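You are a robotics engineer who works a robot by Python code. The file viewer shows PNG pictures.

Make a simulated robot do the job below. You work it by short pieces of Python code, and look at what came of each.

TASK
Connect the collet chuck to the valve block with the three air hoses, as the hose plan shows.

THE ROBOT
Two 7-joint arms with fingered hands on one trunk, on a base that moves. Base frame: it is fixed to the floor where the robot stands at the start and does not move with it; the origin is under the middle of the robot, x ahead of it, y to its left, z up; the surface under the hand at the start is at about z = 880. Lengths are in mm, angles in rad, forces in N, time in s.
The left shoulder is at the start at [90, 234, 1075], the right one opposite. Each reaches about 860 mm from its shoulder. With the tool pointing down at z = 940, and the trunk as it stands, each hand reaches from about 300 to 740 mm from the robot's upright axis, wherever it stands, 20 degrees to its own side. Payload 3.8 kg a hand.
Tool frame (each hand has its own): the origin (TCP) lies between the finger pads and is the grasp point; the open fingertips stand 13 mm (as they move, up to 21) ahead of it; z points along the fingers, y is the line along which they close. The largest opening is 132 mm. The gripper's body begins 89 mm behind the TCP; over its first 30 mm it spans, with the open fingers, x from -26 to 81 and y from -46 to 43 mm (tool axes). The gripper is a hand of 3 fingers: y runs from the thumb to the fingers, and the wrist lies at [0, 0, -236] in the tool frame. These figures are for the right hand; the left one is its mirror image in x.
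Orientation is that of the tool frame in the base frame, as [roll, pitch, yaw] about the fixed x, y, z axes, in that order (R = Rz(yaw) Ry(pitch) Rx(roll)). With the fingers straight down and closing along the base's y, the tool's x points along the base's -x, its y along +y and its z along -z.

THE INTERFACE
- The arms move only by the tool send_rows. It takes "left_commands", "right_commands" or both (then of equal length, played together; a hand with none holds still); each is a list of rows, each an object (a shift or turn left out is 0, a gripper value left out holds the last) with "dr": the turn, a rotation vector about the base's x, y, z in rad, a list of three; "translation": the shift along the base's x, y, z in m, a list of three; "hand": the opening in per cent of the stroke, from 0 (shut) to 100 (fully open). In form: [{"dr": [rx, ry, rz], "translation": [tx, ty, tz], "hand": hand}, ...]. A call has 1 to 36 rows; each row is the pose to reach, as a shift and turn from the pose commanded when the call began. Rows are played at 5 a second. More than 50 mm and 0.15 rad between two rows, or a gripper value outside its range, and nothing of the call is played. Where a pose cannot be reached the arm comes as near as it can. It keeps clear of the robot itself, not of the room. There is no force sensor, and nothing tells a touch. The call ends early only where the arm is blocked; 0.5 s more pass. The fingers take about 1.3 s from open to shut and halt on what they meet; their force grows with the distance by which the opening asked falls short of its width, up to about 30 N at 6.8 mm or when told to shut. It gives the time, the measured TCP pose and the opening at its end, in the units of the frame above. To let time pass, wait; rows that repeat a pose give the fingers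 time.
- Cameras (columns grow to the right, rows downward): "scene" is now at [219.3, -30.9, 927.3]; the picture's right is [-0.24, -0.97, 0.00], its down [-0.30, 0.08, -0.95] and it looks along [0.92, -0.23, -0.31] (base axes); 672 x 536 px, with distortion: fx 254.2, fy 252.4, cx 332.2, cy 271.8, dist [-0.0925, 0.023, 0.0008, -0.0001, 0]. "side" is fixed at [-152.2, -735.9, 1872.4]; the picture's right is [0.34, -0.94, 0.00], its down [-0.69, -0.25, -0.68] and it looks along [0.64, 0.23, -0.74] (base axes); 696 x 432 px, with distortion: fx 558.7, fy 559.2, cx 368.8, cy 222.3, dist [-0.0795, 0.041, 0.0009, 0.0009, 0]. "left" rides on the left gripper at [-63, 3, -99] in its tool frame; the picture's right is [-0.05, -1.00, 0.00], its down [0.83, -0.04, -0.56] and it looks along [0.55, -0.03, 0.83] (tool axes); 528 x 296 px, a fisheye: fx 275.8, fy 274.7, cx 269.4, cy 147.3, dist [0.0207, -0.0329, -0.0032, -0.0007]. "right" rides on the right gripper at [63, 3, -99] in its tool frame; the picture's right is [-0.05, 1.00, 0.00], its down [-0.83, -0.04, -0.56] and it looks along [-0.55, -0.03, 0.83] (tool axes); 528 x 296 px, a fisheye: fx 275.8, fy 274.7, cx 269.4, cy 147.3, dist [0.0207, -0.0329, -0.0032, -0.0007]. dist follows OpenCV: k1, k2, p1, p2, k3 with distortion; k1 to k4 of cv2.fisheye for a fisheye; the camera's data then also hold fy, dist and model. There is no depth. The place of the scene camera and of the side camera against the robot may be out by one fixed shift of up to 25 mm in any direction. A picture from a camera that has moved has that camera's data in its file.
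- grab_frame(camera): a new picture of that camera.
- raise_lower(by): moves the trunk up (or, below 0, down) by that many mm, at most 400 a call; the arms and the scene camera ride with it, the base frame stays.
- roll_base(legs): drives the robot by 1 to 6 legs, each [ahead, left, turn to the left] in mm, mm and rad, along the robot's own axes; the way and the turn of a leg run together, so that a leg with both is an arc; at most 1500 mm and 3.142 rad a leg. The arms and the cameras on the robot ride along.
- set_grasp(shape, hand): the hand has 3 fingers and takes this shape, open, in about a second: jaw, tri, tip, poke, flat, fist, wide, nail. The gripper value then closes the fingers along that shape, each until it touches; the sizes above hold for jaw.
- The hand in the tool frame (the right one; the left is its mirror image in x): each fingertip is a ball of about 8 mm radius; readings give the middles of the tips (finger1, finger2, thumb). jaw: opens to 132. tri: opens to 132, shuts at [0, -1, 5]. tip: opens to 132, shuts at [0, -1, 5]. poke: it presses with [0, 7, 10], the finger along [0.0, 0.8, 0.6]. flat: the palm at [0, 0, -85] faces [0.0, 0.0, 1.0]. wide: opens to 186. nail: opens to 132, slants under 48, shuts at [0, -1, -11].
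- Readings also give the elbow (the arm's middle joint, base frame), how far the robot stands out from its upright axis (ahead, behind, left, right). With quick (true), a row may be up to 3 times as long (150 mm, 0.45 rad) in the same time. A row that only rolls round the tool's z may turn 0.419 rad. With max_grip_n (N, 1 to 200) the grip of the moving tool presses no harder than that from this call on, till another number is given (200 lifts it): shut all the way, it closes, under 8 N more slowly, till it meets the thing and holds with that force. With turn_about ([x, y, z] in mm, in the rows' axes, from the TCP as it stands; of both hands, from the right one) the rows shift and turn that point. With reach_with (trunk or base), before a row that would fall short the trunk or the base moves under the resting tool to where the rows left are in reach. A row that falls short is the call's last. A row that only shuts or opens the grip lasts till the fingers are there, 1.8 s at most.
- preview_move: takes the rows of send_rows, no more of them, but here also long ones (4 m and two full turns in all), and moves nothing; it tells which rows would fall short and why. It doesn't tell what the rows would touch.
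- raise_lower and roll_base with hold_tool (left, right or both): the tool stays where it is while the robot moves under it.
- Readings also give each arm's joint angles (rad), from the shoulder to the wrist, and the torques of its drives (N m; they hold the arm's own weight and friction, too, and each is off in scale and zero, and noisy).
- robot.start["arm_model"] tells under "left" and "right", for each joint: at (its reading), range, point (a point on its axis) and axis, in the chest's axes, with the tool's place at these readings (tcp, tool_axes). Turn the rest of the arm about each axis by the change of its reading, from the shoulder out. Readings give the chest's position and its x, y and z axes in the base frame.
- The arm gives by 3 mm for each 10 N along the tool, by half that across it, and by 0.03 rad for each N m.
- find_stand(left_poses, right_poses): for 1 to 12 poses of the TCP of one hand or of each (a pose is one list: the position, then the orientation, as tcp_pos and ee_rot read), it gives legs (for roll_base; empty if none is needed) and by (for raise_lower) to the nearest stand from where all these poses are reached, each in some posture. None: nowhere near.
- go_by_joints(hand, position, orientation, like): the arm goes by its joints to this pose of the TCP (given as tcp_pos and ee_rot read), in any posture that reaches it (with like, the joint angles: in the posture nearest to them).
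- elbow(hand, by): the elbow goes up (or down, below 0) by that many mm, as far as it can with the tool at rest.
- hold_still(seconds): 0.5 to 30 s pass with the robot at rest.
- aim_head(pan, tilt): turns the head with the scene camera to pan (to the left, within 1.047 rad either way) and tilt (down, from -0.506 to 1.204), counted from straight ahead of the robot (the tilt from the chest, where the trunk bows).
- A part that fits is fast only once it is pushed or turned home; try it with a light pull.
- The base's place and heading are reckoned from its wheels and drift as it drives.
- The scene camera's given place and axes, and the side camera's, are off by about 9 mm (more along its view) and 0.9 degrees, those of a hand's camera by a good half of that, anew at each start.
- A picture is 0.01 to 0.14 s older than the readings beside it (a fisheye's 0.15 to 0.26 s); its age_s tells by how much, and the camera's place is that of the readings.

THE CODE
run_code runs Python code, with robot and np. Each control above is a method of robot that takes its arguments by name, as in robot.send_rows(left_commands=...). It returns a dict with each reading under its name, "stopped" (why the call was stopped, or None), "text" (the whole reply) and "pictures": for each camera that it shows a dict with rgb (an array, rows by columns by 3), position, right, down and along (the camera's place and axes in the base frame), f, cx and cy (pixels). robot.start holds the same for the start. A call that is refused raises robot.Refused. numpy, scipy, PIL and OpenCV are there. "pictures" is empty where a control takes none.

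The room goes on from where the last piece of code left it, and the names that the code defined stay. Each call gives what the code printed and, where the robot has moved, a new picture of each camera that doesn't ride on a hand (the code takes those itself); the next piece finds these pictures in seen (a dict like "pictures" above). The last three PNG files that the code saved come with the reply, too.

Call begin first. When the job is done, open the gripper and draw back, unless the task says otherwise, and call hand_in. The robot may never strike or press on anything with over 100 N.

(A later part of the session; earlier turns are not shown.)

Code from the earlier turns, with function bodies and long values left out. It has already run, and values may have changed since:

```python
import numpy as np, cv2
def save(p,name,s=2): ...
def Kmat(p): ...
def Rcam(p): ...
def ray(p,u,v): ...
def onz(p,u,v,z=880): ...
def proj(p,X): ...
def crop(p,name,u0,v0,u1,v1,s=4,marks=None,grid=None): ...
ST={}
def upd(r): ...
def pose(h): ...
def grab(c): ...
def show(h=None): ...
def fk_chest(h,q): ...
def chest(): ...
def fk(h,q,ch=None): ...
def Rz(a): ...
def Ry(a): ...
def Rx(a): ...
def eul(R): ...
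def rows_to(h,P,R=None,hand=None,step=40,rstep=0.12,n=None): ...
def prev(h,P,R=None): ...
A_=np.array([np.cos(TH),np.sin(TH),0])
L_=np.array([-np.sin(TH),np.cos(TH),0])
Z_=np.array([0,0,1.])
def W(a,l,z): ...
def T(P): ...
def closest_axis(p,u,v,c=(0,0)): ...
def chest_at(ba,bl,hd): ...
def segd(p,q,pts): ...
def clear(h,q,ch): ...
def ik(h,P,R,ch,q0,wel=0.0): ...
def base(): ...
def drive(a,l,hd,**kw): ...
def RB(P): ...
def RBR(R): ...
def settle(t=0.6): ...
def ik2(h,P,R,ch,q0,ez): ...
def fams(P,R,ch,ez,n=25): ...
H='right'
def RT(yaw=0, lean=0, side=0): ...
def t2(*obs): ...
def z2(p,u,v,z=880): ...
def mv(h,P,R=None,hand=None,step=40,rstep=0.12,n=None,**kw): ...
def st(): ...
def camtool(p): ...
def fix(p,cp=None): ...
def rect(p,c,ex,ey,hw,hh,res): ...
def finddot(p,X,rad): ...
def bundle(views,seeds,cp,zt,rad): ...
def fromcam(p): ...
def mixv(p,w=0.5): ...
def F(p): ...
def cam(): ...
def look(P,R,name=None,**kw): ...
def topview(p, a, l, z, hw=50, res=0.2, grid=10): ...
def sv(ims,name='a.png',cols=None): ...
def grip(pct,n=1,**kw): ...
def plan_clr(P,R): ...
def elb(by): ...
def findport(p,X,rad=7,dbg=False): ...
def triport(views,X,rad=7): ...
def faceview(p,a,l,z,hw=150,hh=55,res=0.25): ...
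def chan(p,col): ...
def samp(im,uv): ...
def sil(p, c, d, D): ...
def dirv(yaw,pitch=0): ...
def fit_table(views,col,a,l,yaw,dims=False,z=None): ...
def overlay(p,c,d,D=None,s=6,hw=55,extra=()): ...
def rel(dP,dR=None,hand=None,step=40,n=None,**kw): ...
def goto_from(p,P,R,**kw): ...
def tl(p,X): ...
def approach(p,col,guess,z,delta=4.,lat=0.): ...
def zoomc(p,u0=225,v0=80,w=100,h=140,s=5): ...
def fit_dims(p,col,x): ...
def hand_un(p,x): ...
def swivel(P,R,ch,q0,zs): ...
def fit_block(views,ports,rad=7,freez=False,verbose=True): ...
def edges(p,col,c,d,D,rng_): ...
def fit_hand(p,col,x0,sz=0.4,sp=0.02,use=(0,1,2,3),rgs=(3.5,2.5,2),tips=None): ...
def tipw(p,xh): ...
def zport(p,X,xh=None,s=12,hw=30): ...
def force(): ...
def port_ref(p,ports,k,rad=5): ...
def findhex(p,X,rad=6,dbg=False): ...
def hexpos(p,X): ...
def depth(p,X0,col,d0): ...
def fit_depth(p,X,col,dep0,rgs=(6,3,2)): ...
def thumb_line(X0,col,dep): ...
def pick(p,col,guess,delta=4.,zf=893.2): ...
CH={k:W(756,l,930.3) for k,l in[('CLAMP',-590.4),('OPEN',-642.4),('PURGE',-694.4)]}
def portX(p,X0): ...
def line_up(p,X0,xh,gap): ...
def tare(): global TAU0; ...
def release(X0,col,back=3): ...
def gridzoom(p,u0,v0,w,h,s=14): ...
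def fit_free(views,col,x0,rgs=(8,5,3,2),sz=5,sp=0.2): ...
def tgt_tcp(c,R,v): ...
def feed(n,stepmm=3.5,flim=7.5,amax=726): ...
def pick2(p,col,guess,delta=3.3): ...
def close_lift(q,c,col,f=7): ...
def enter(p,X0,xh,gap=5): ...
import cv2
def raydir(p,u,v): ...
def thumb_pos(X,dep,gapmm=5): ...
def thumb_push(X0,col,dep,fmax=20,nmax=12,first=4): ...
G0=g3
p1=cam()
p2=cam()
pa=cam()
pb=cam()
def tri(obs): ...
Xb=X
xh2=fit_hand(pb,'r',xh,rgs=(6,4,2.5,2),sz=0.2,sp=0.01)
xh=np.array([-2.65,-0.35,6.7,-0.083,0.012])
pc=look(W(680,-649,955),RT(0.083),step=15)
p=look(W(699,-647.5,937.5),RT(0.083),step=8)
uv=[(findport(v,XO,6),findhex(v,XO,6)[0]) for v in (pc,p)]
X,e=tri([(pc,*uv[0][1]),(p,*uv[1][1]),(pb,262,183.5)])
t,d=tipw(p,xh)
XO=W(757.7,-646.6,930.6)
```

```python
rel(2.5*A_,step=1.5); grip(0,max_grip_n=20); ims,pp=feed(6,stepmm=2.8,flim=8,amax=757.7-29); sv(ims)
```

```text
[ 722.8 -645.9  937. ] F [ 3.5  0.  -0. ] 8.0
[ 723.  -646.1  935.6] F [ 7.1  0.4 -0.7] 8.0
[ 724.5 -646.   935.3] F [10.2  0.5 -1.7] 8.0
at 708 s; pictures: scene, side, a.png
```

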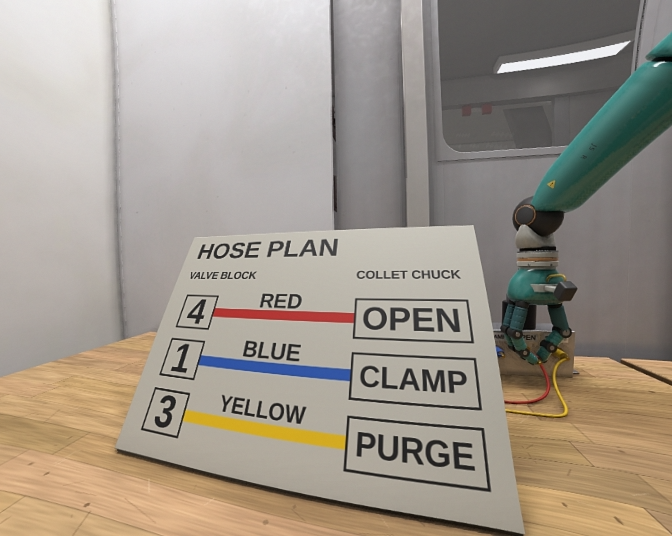

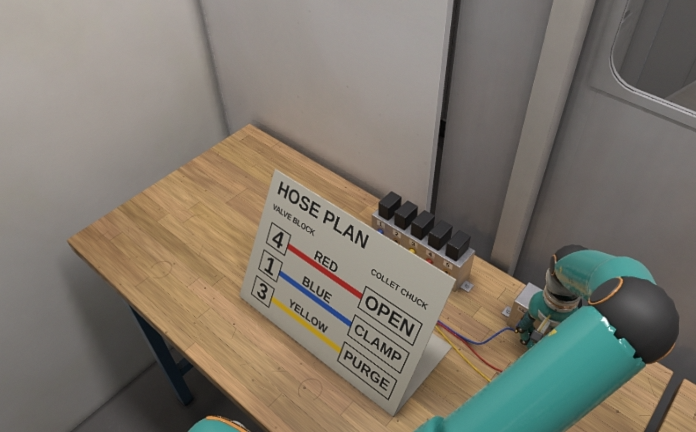

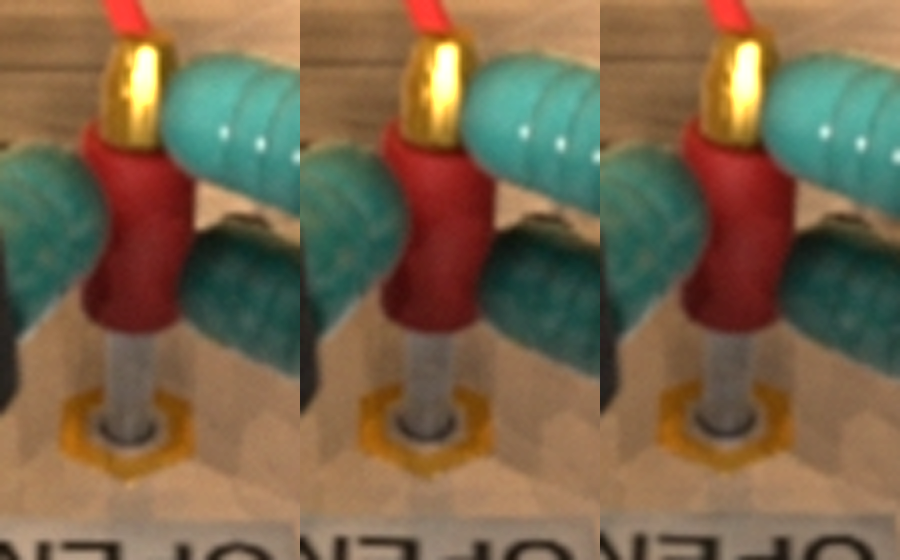

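```python
st(); p=cam(); t,d=tipw(p,xh); print('tip',T(t),'dir',T(d))
X=hexpos(p,XO); print('hex',T(X)); 
x2=fit_hand(p,'r',xh,rgs=(4,2.5,2),sz=0.5,sp=0.03); t,d=tipw(p,x2); print('tip',T(t),'dir',T(d))
s=robot.grab_frame(camera='scene'); im=s['pictures']['scene']['rgb'] if 'pictures' in s else s['rgb']
sv([cv2.resize(im[230:400,480:600],None,fx=5,fy=5,interpolation=cv2.INTER_CUBIC)],'b.png'); save(p,'a.png')
```

```text
tcp [ 724.3 -646.6  934.7] rot [-0.001  0.008  0.08 ] gap 8.0 q [-0.04  2.25 -0.69  1.72 -0.76  0.81  2.08] elb [ 525. -758. 1365.] clr 188
tip [ 768.112 -646.284  928.745] dir [ 1.    -0.003  0.003]
hex [ 757.7 -646.6  930.6]
hand fit [-2.477 -0.696  6.64  -0.076  0.011] tip [-43.36  -3.82   6.17] rms 0.6 [ 3 11  7  3]
tip [ 767.968 -646.369  928.782] dir [1.    0.003 0.003]
at 708 s; pictures: b.png, a.png
```

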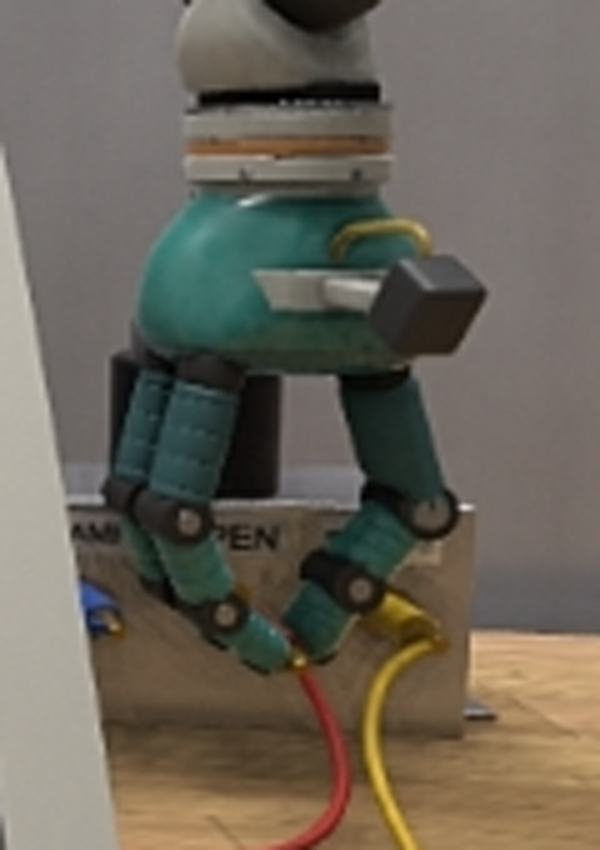

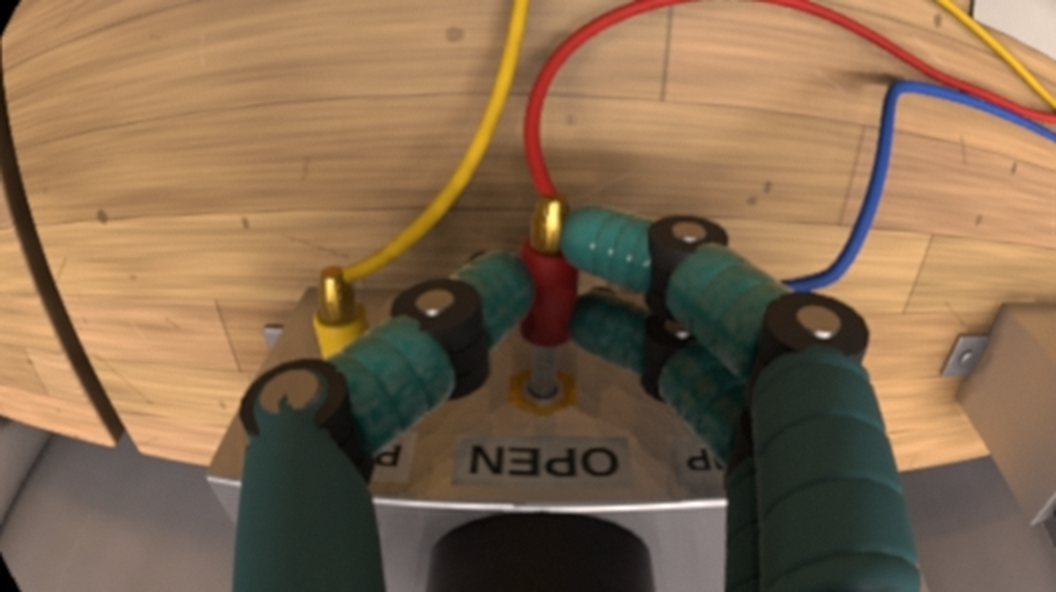

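```python
ims=[]
for dP in [1.2*Z_-1.0*A_,1.0*Z_]:
    rel(dP,step=1.0); settle(0.6); pp=cam(); print(T(pp['tcp']).round(1),force()); ims.append(zoomc(pp,240,90,75,140,4))
sv(ims)
```

```text
[ 724.5 -645.9  936.9] [ 7.   1.2 -0.2]
[ 726.7 -646.3  937.3] [3.2 0.7 0.6]
at 710 s; pictures: scene, side, a.png
```

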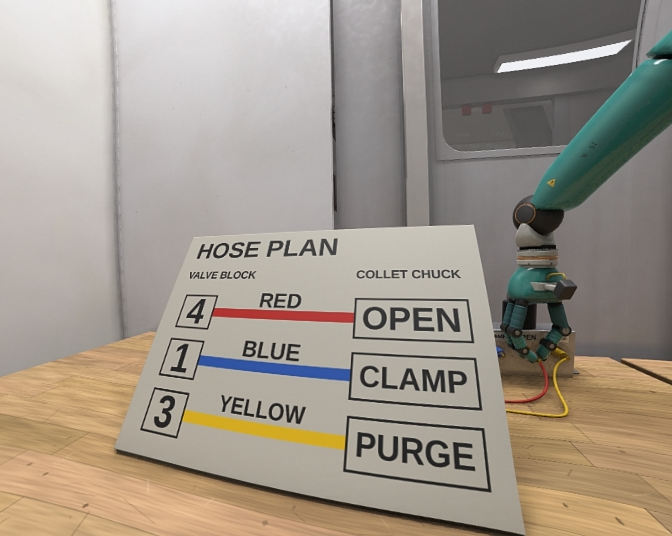

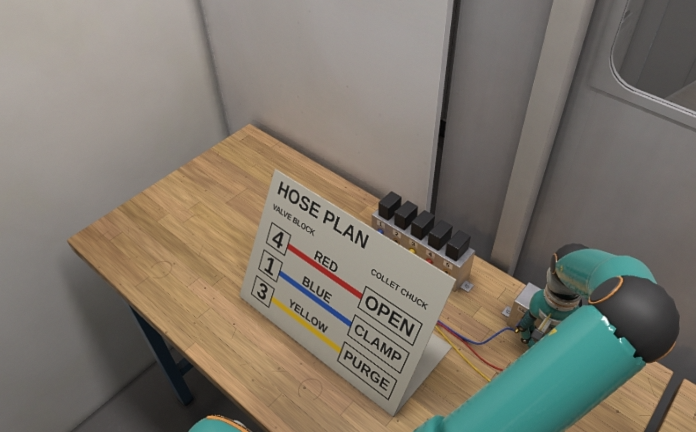

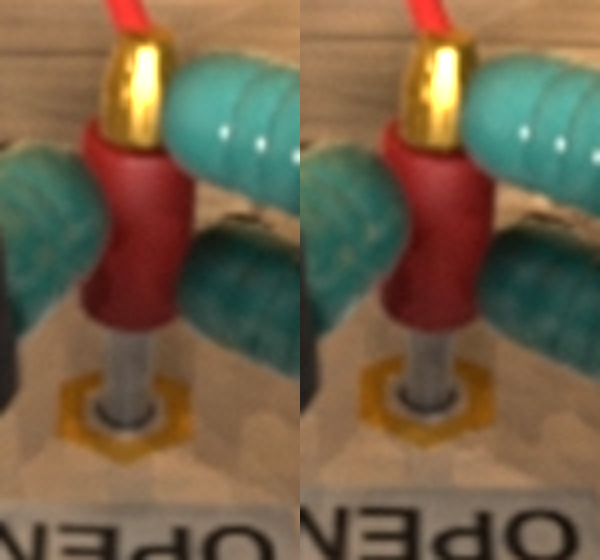

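```python
ims,pp=feed(3,stepmm=2.0,flim=7.5,amax=729.8); sv(ims)
```

```text
[ 729.4 -646.8  938.3] F [ 2.6  0.2 -0. ] 7.9
[ 729.7 -646.3  938.3] F [5.5 0.6 0.4] 8.0
[ 731.1 -646.1  937.6] F [7.5 1.1 0.5] 8.0
at 714 s; pictures: scene, side, a.png
```

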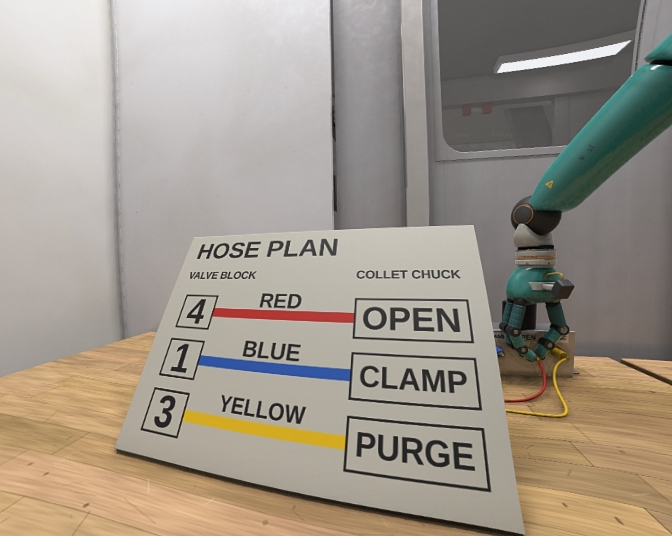

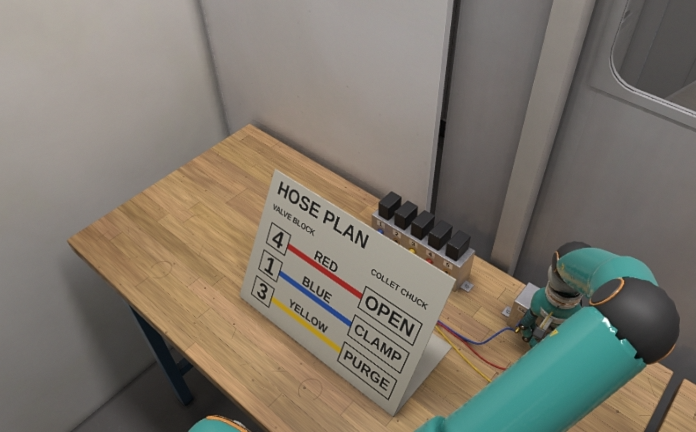

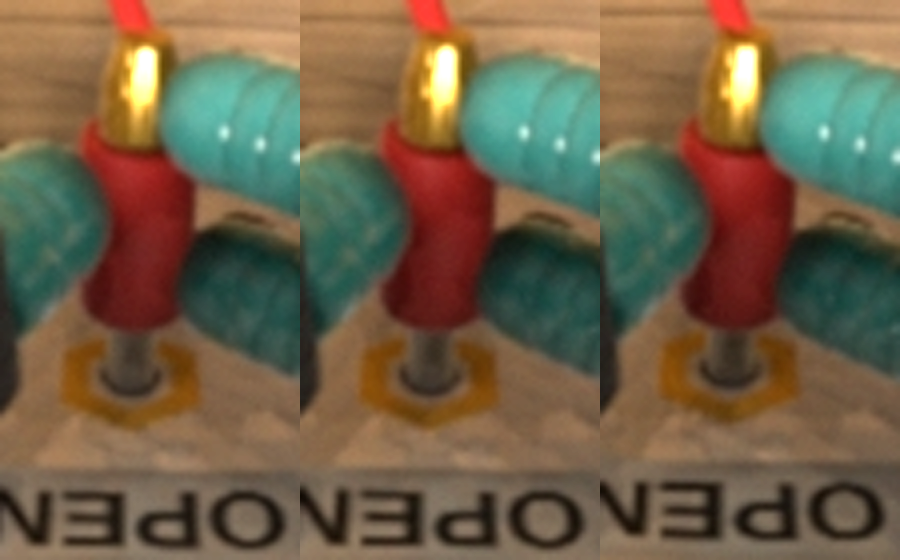

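```python
p,x,m,X=release(XO,'r',back=max(0.5,force()[0]*0.5)); print(T(X)); i0=zoomc(p,220,90,110,140,4); dep=x[0]
XO=X.copy()
rel(24*Z_-5*A_,step=8); grip(4); settle(0.5); print(ST['right_fingertips'],ST['right_finger_gap'])
THY=ST['right_fingertips'][2][1]
p,x,m,X,t=thumb_line(XO,'r',dep); save(p,'b.png'); sv([i0])
```

```text
released: depth [16.67  0.31  0.  ] F [ 0.  -0.   1.2]
[ 757.527 -646.605  930.6  ]
[[11.5, 10.7, 4.7], [-12.3, 11.1, 5.4], [0.5, -12.2, 3.7]] 5.6
tcp [ 692.9 -635.7  935.1] rot [-0.002 -0.002 -0.001] gap 5.6 q [-0.06  2.35 -0.7   1.88 -0.72  0.69  2.2 ] elb [ 515. -742. 1389.] clr 160
F [ 0.1 -0.1 -0.3] depth [18.21  0.11 -0.  ] port [ 757.4 -645.5  930.6] tail in tool [-15.6 -11.    5.1] thumb [0.5, -12.2, 3.7]
at 723 s; pictures: scene, side, b.png, a.png
```

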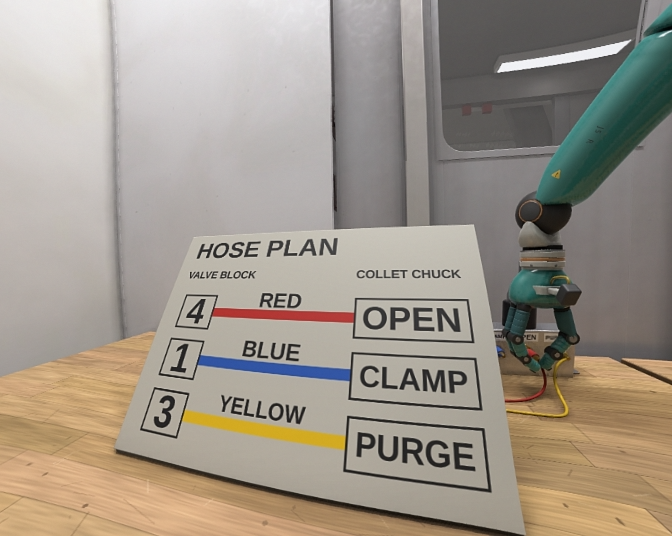

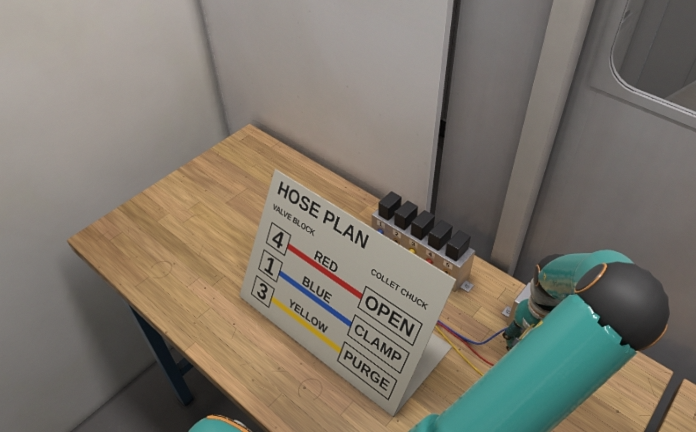

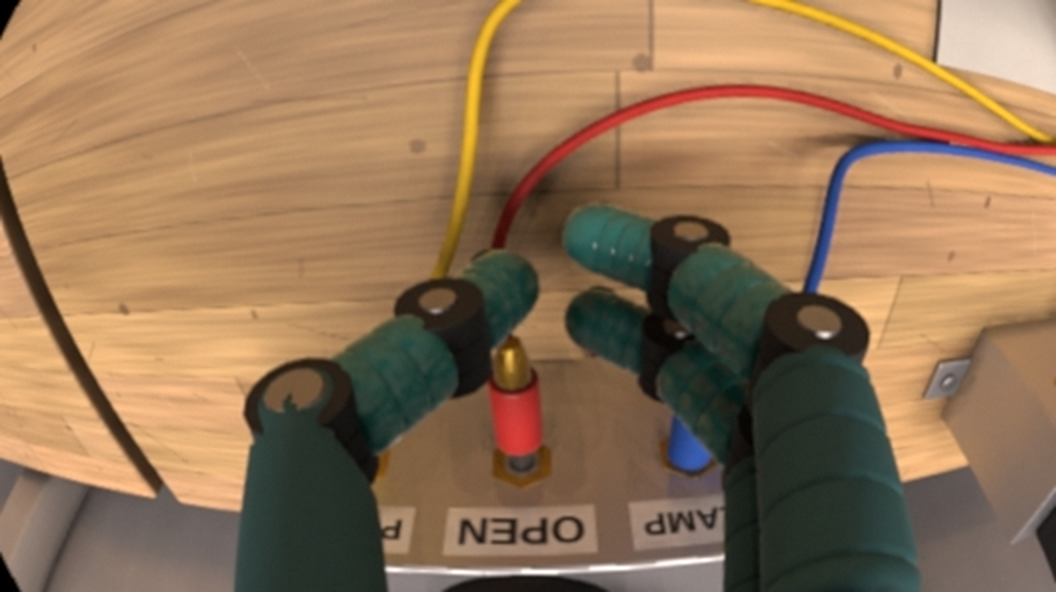

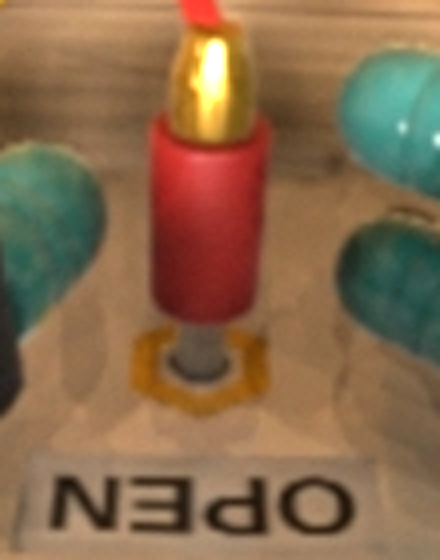

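```python
rel(0.9*L_-0.5*Z_,step=1.5); settle(0.6); p=cam(); x,m,X=depth(p,XO,'r',17.5); print(x.round(2),tl(p,m[0]-26*A_).round(1)); tare()
ims,tot=thumb_push(XO,'r',17.5,fmax=21,nmax=13,first=4); sv(ims[-8:])
```

```text
[18.15  0.11 -0.01] [-15.8 -12.3   4.5]
[ 700.4 -634.1  932.9] F [-0.   0.1 -0.4] depth [18.07 -0.15  0.02] tail in tool [ -7.7 -12.    2.4]
[ 702.3 -633.2  933.6] F [ 2.   0.2 -0.2] depth [18.   -0.01  0.02] tail in tool [ -5.7 -13.    3. ]
[ 703.6 -633.9  935. ] F [ 5.5 -0.1  0. ] depth [18.45 -0.28  0.03] tail in tool [ -5.4 -12.7   4.4]
[ 704.2 -635.   933.8] F [ 7.8 -0.4  0.1] depth [18.88 -0.74  0.04] tail in tool [ -4.4 -12.4   3.2]
[ 706.1 -633.2  934.8] F [12.3 -0.4 -0.1] depth [20.05 -0.5   0.03] tail in tool [ -4.6 -12.5   4.2]
[ 710.1 -633.9  934.1] F [ 9.2 -0.3  0.8] depth [24.46 -0.37  0.03] tail in tool [ -4.8 -12.6   3.5]
[ 713.8 -634.6  933.8] F [ 9.2 -0.5  0.7] depth [27.66 -0.57  0.03] tail in tool [ -4.9 -12.8   3.2]
[ 715.8 -634.4  933.3] F [10.1  0.3  0.1] depth [32.25 -0.04  0.02] tail in tool [ -6.4 -12.5   2.7]
[ 715.3 -633.5  934. ] F [13.3  0.1 -0.5] depth [32.07 -0.35  0.01] tail in tool [ -6.2 -12.6   3.4]
[ 716.1 -633.   933.4] F [16.7 -0.2 -0.7] depth [32.18 -0.31  0.01] tail in tool [ -5.7 -13.1   2.8]
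[ 716.6 -633.7  934.2] F [25.4 -1.  -0.2] depth [32.15 -0.43  0.  ] tail in tool [ -6.  -12.2   3.6]
at 738 s; pictures: scene, side, a.png
```

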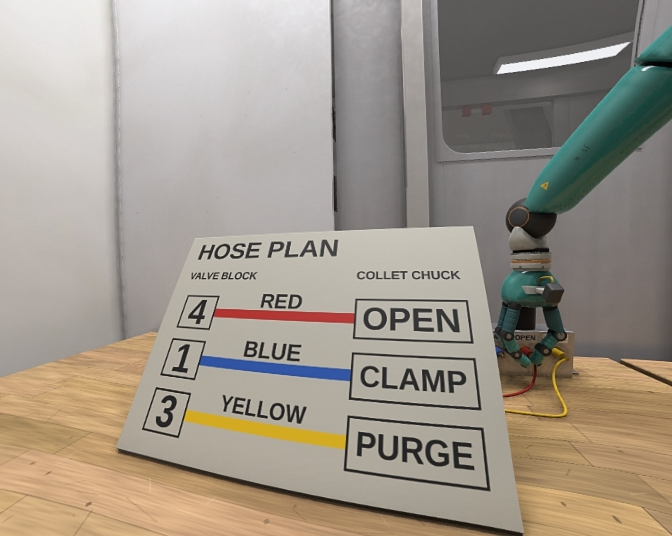

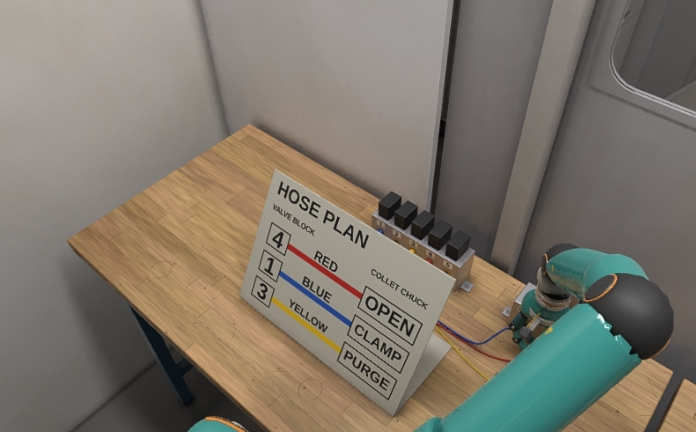

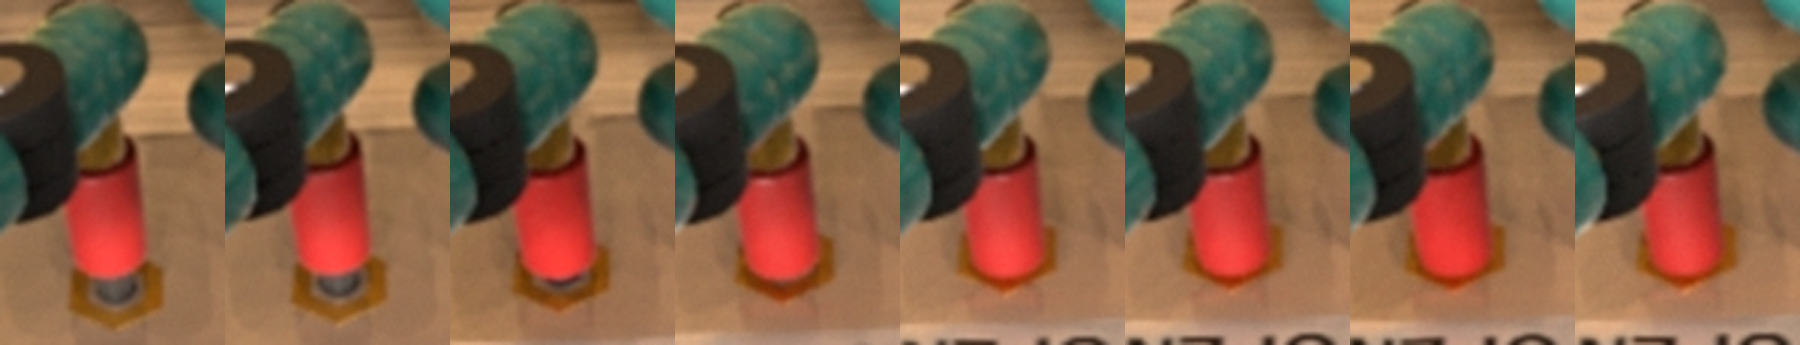

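```python
rel(-25*A_,step=4); rel(60*Z_,step=12); grip(80); 
p=look(W(705,-646,1010),RT(0)); st(); save(p,'b.png')
for nm,l,col in [('CLAMP',-594.3,'b'),('OPEN',-646.3,'r'),('PURGE',-698.3,'y')]:
    x,m=fit_depth(p,W(757.6,l,930.5),col,29,rgs=(5,3,2)); print(nm,x.round(2))
sv([topview(p,745,-646,930.5,hw=80,res=0.16)])
```

```text
tcp [ 706.9 -644.2 1010.5] rot [-0.002 -0.001 -0.001] gap 104.3 q [ 0.18  2.43 -0.82  1.81 -0.66  0.91  2.12] elb [ 480. -757. 1410.] clr 200
CLAMP [29.58 -0.49  0.01]
OPEN [31.27 -0.63 -0.01]
PURGE [29.95 -0.7  -0.01]
at 744 s; pictures: scene, side, b.png, a.png
```

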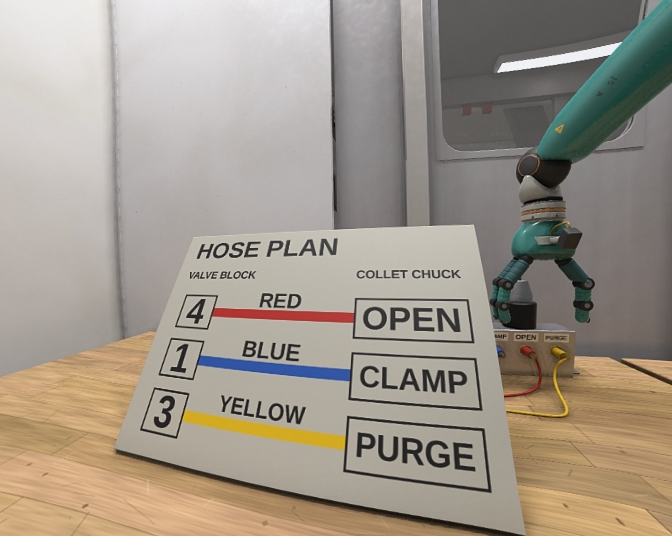

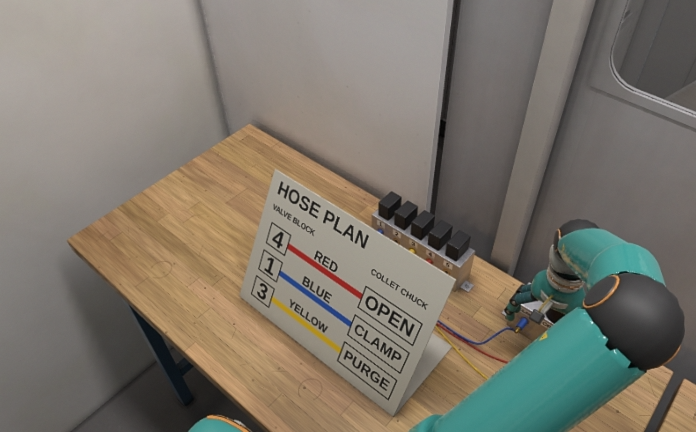

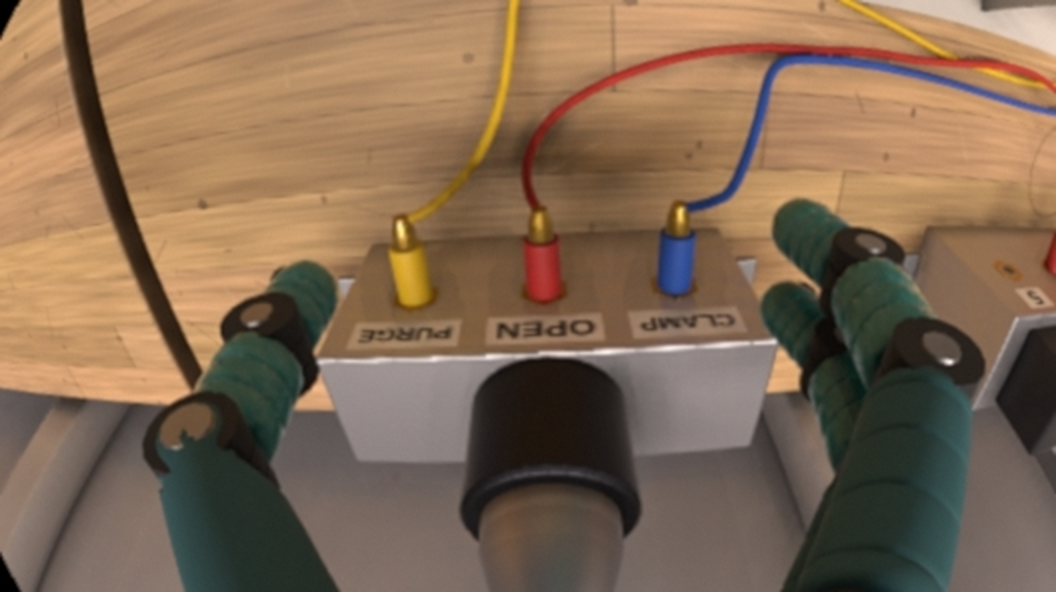

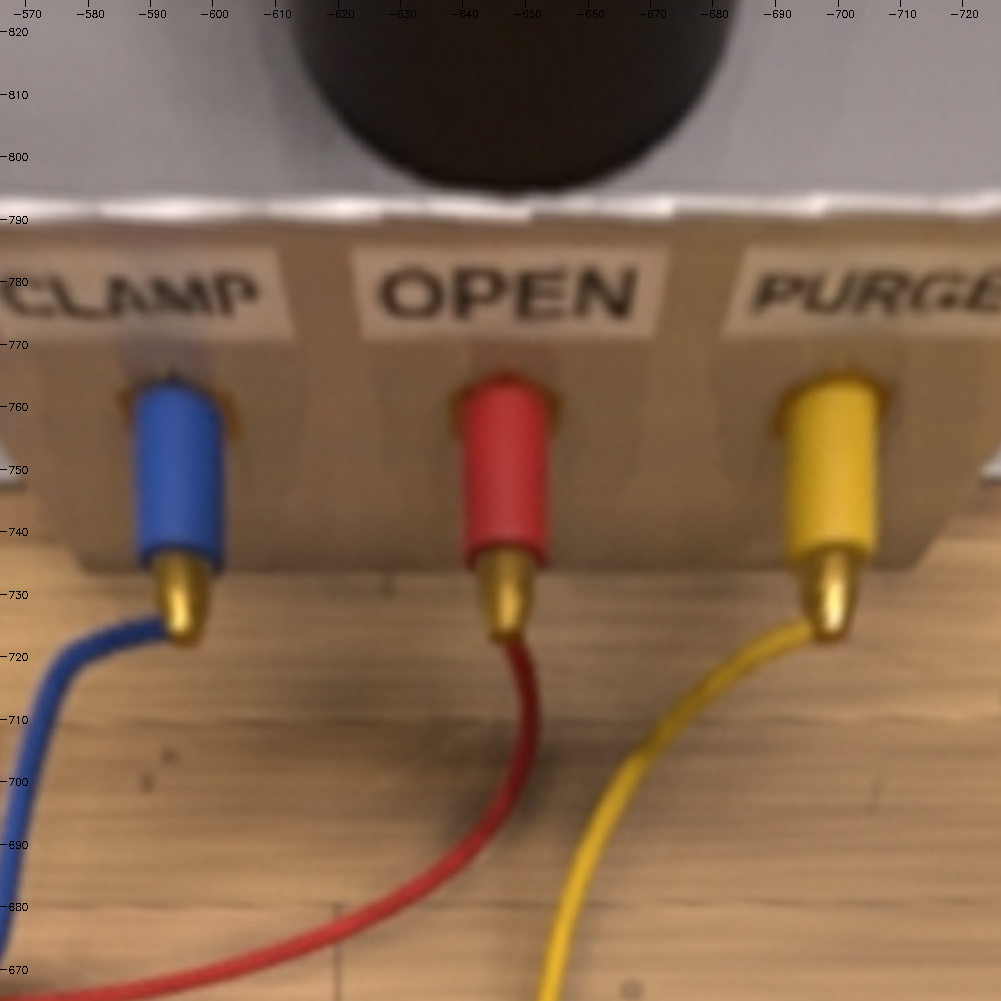

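```python
mv(H,W(700,-640,1120),RT(0)); elb(80); st()
drive(77,-190,1.0); st()
p=look(W(708,-300,1030),RT(0)); elb(60); settle(0.5); p=cam(); st(); save(p,'b.png')
for nm,l,col in [('1',-230,'b'),('3',-320,'y'),('4',-365,'r')]:
    x,m=fit_depth(p,W(757.5,l,930.3),col,29,rgs=(5,3,2)); print(nm,x.round(2))
sv([topview(p,735,-300,930.5,hw=95,res=0.19)])
```

```text
tcp [ 698.5 -642.1 1121.3] rot [-0.004 -0.001 -0.001] gap 104.3 q [ 0.36  2.56 -0.8   1.71 -0.6   1.22  2.08] elb [ 437. -769. 1438.] clr 272
base [  80.541 -191.503    0.989]
tcp [ 701.2 -309.2 1122.4] rot [ 0.001 -0.002 -0.002] gap 104.3 q [ 0.37  2.56 -0.81  1.71 -0.6   1.22  2.08] elb [ 442. -434. 1437.] clr 236
tcp [ 708.3 -299.9 1028.8] rot [ 0.001 -0.002 -0.002] gap 104.3 q [-0.    2.56 -0.76  1.79 -0.41  0.88  1.96] elb [ 475. -381. 1433.] clr 160
1 [27.21  1.21  0.01]
3 [28.05  0.92 -0.  ]
4 [30.4   1.03  0.  ]
at 752 s; pictures: scene, side, b.png, a.png
```

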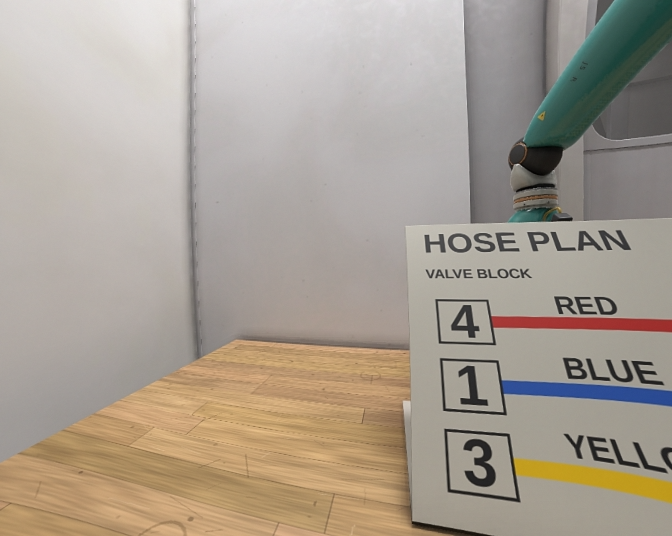

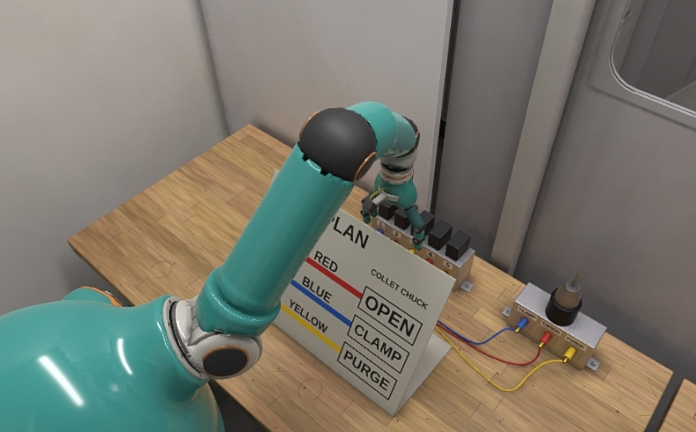

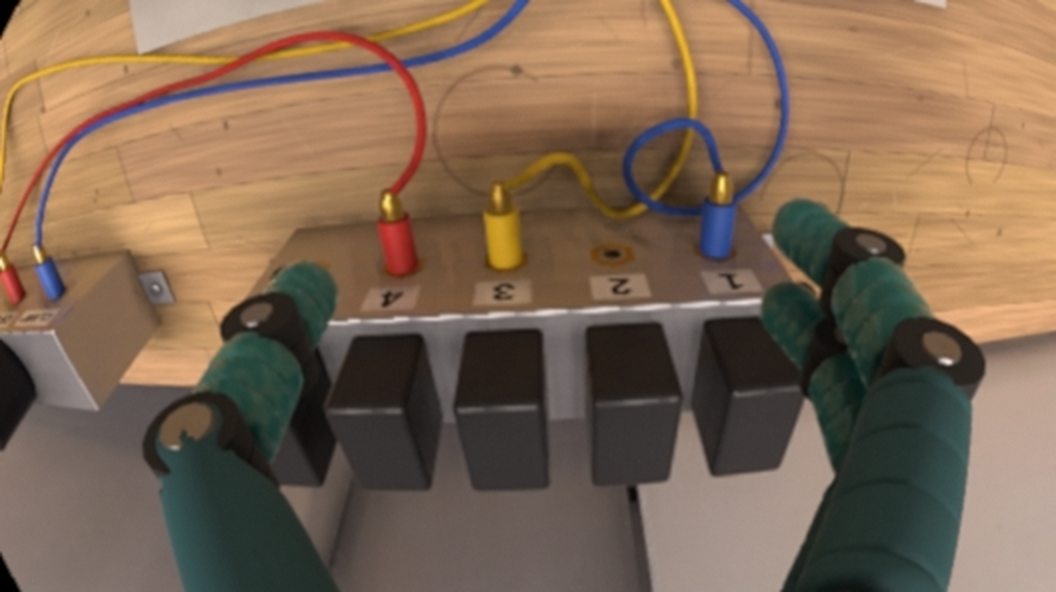

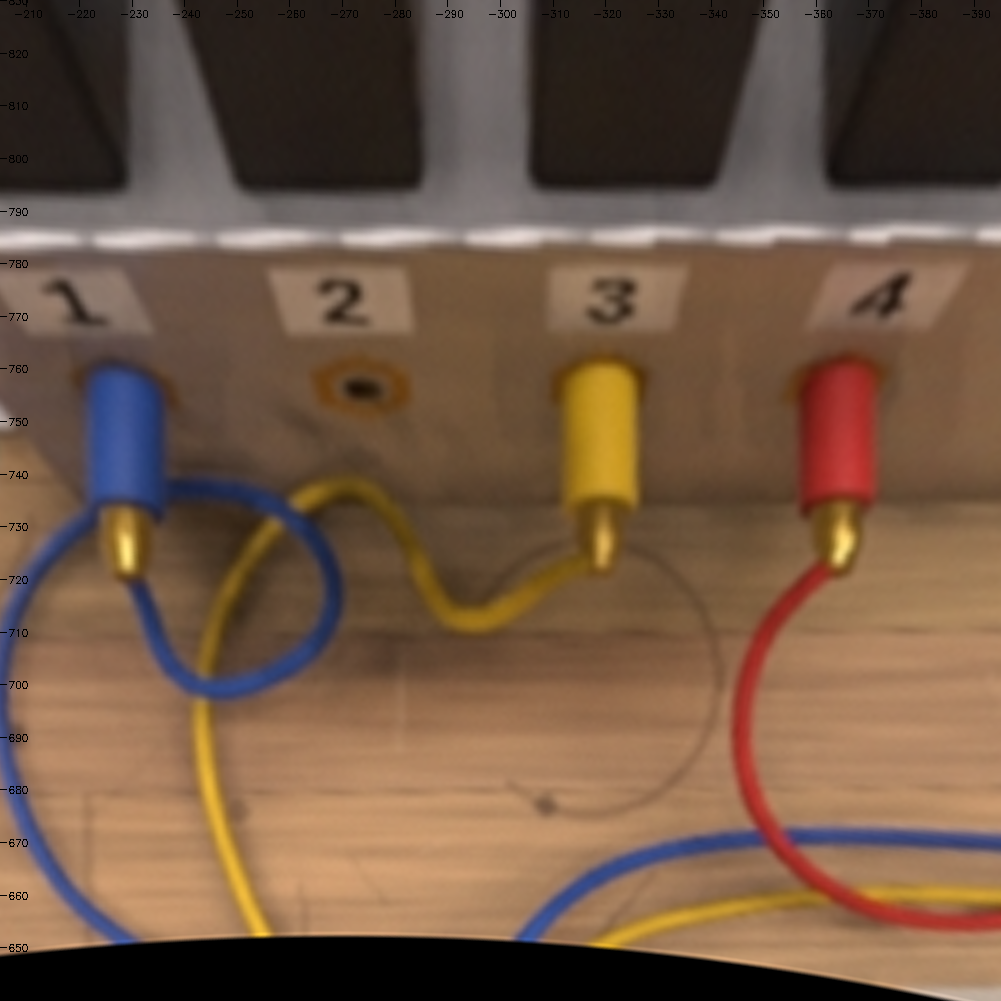

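```python
mv(H,W(700,-305,1130),RT(0),hand=55); elb(80); st()
drive(77,-640,1.0); st()
mv(H,W(720,-790,1080),RT(np.pi/2)); elb(80); st()
p=look(W(750,-790,990),RT(np.pi/2),step=20); st(); save(p,'a.png')
```

```text
tcp [ 698.7 -305.7 1131.4] rot [ 0.003  0.003 -0.002] gap 72.0 q [ 0.38  2.56 -0.79  1.7  -0.6   1.25  2.09] elb [ 440. -435. 1440.] clr 241
base [  76.267 -627.765    1.012]
tcp [ 696.2 -736.4 1131.4] rot [0.001 0.003 0.015] gap 72.6 q [ 0.38  2.56 -0.79  1.7  -0.6   1.25  2.09] elb [ 439. -868. 1440.] clr 336
tcp [ 721.  -787.9 1079.5] rot [-0.001 -0.002  1.573] gap 72.6 q [ 0.22  2.55 -0.95  1.67 -0.47  1.07  0.3 ] elb [ 456. -852. 1435.] clr 352
tcp [ 748.6 -794.   990.3] rot [ 0.001 -0.001  1.572] gap 72.6 q [ 0.24  2.31 -0.96  1.62 -0.68  0.96  0.4 ] elb [ 508. -880. 1380.] clr 334
at 764 s; pictures: scene, side, a.png
```

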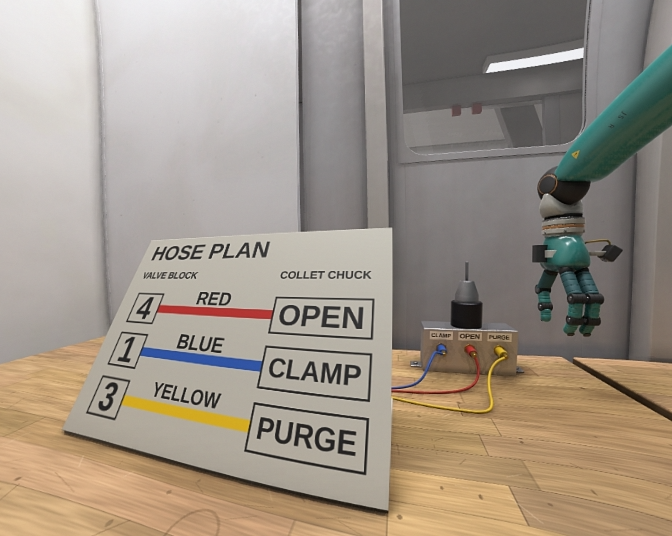

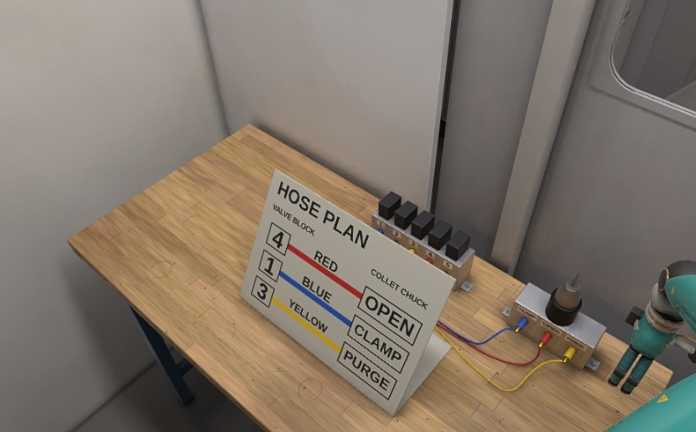

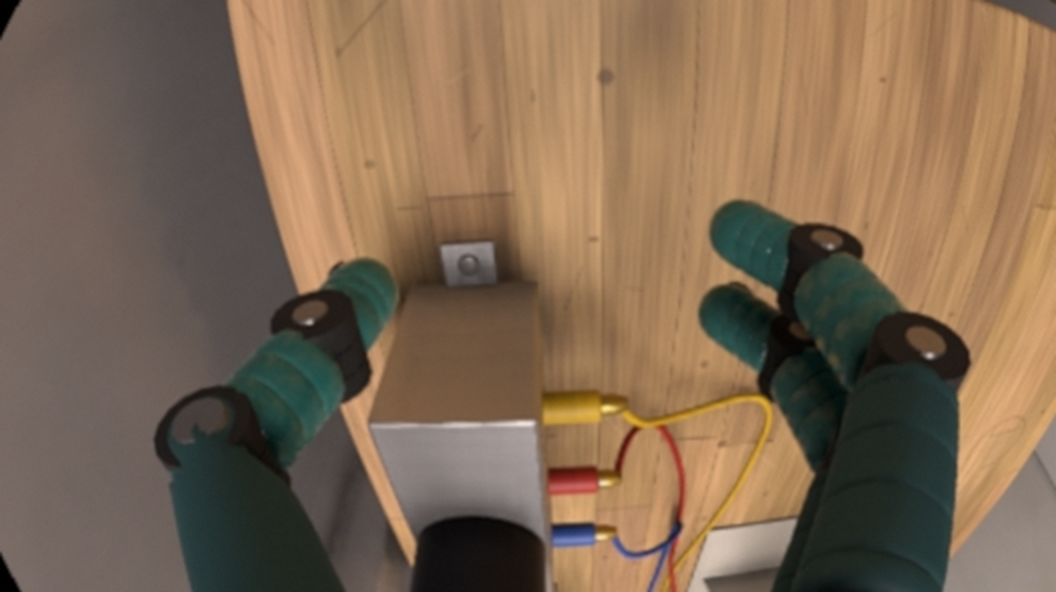

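```python
sv([zoomc(p,250,180,80,105,8)])
mv(H,W(700,-790,1100),RT(np.pi/2)); elb(60); mv(H,W(560,-780,1150),RT(0.5),hand=100); st()
```

```text
tcp [ 558.8 -780.  1149.4] rot [-0.003 -0.002  0.496] gap 132.0 q [ 1.72  2.56 -1.21  2.21 -1.04  1.87  2.19] elb [  411. -1022.  1287.] clr 371
at 768 s; pictures: scene, side, a.png
```

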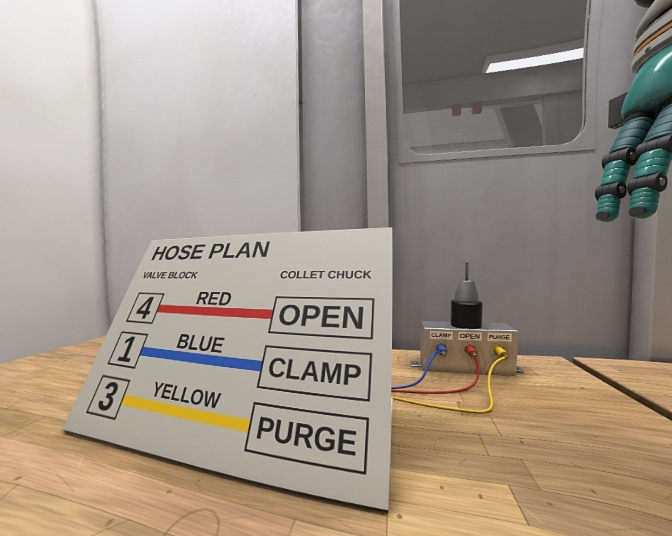

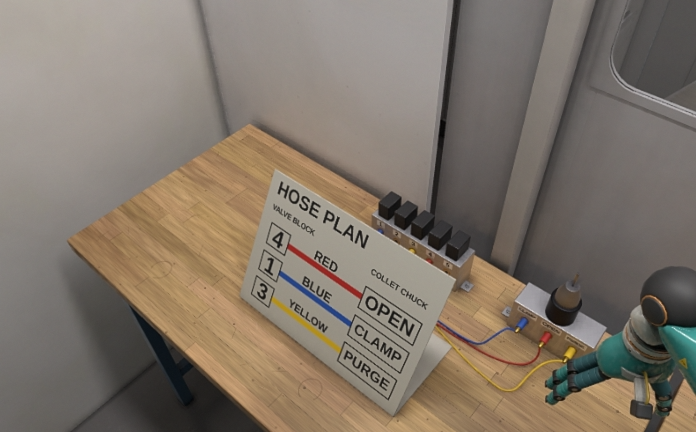

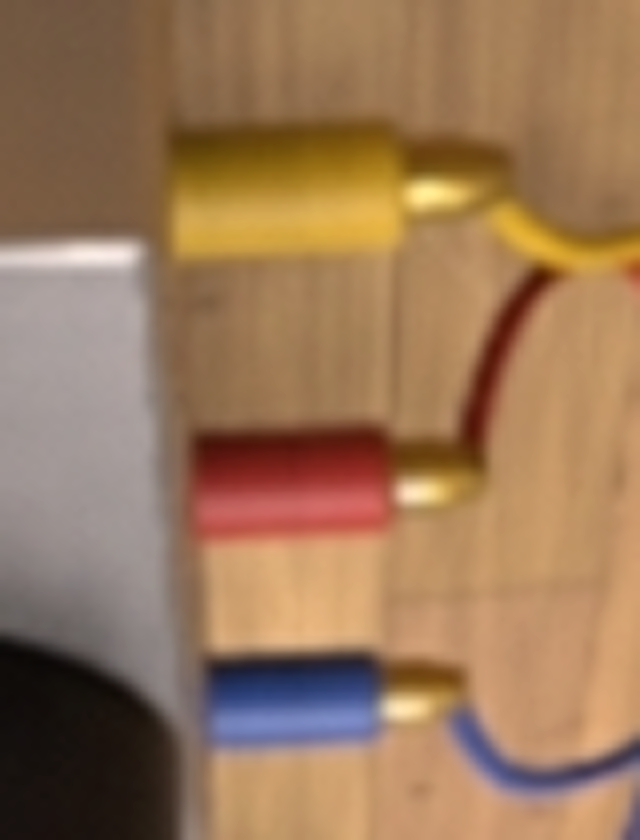

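```python
upd(robot.hold_still(seconds=3))
s=robot.grab_frame(camera='side'); im=s['pictures']['side']['rgb']
i0=robot.start['pictures']['side']['rgb']
sv([i0,im]); print(ST['left_tcp_pos'] if 'left_tcp_pos' in ST else [k for k in ST if 'left' in k], ST['left_finger_gap'])
```

```text
[-272.8, -394.9, 336.4] 11.3
at 771 s; pictures: scene, side, a.png
```

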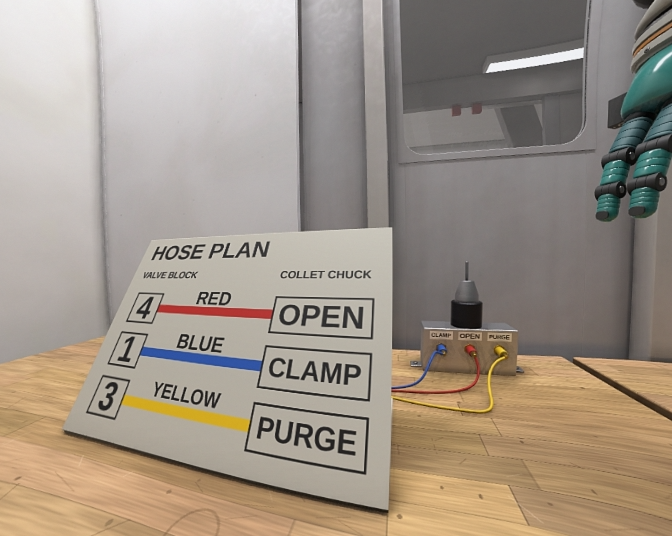

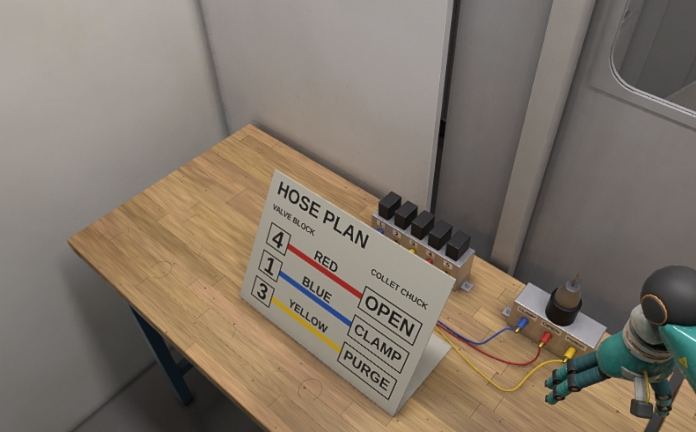

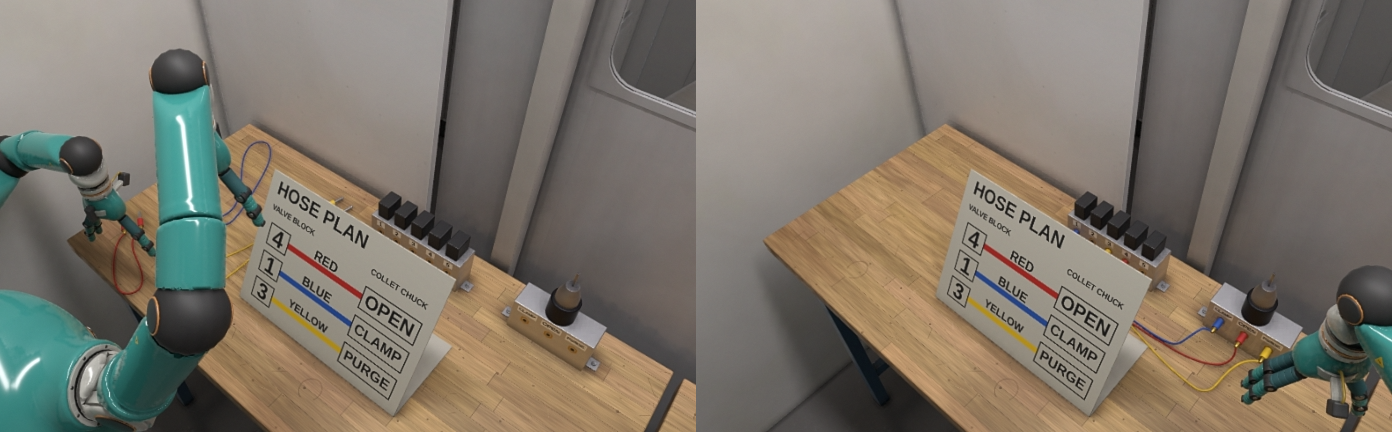

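```python
r=robot.preview_move(left_commands=[{'hand':50}]); print(r['text'][:600])
s=robot.grab_frame(camera='left'); sv([cv2.resize(s['pictures']['left']['rgb'],None,fx=2,fy=2)])
```

```text
every row is in reach
left fingertips at the last pose, as now bent (base frame): [[-289.0, -404.0, 327.0], [-267.0, -413.0, 332.0], [-267.0, -381.0, 332.0]]
at 771 s; pictures: scene, side, a.png
```

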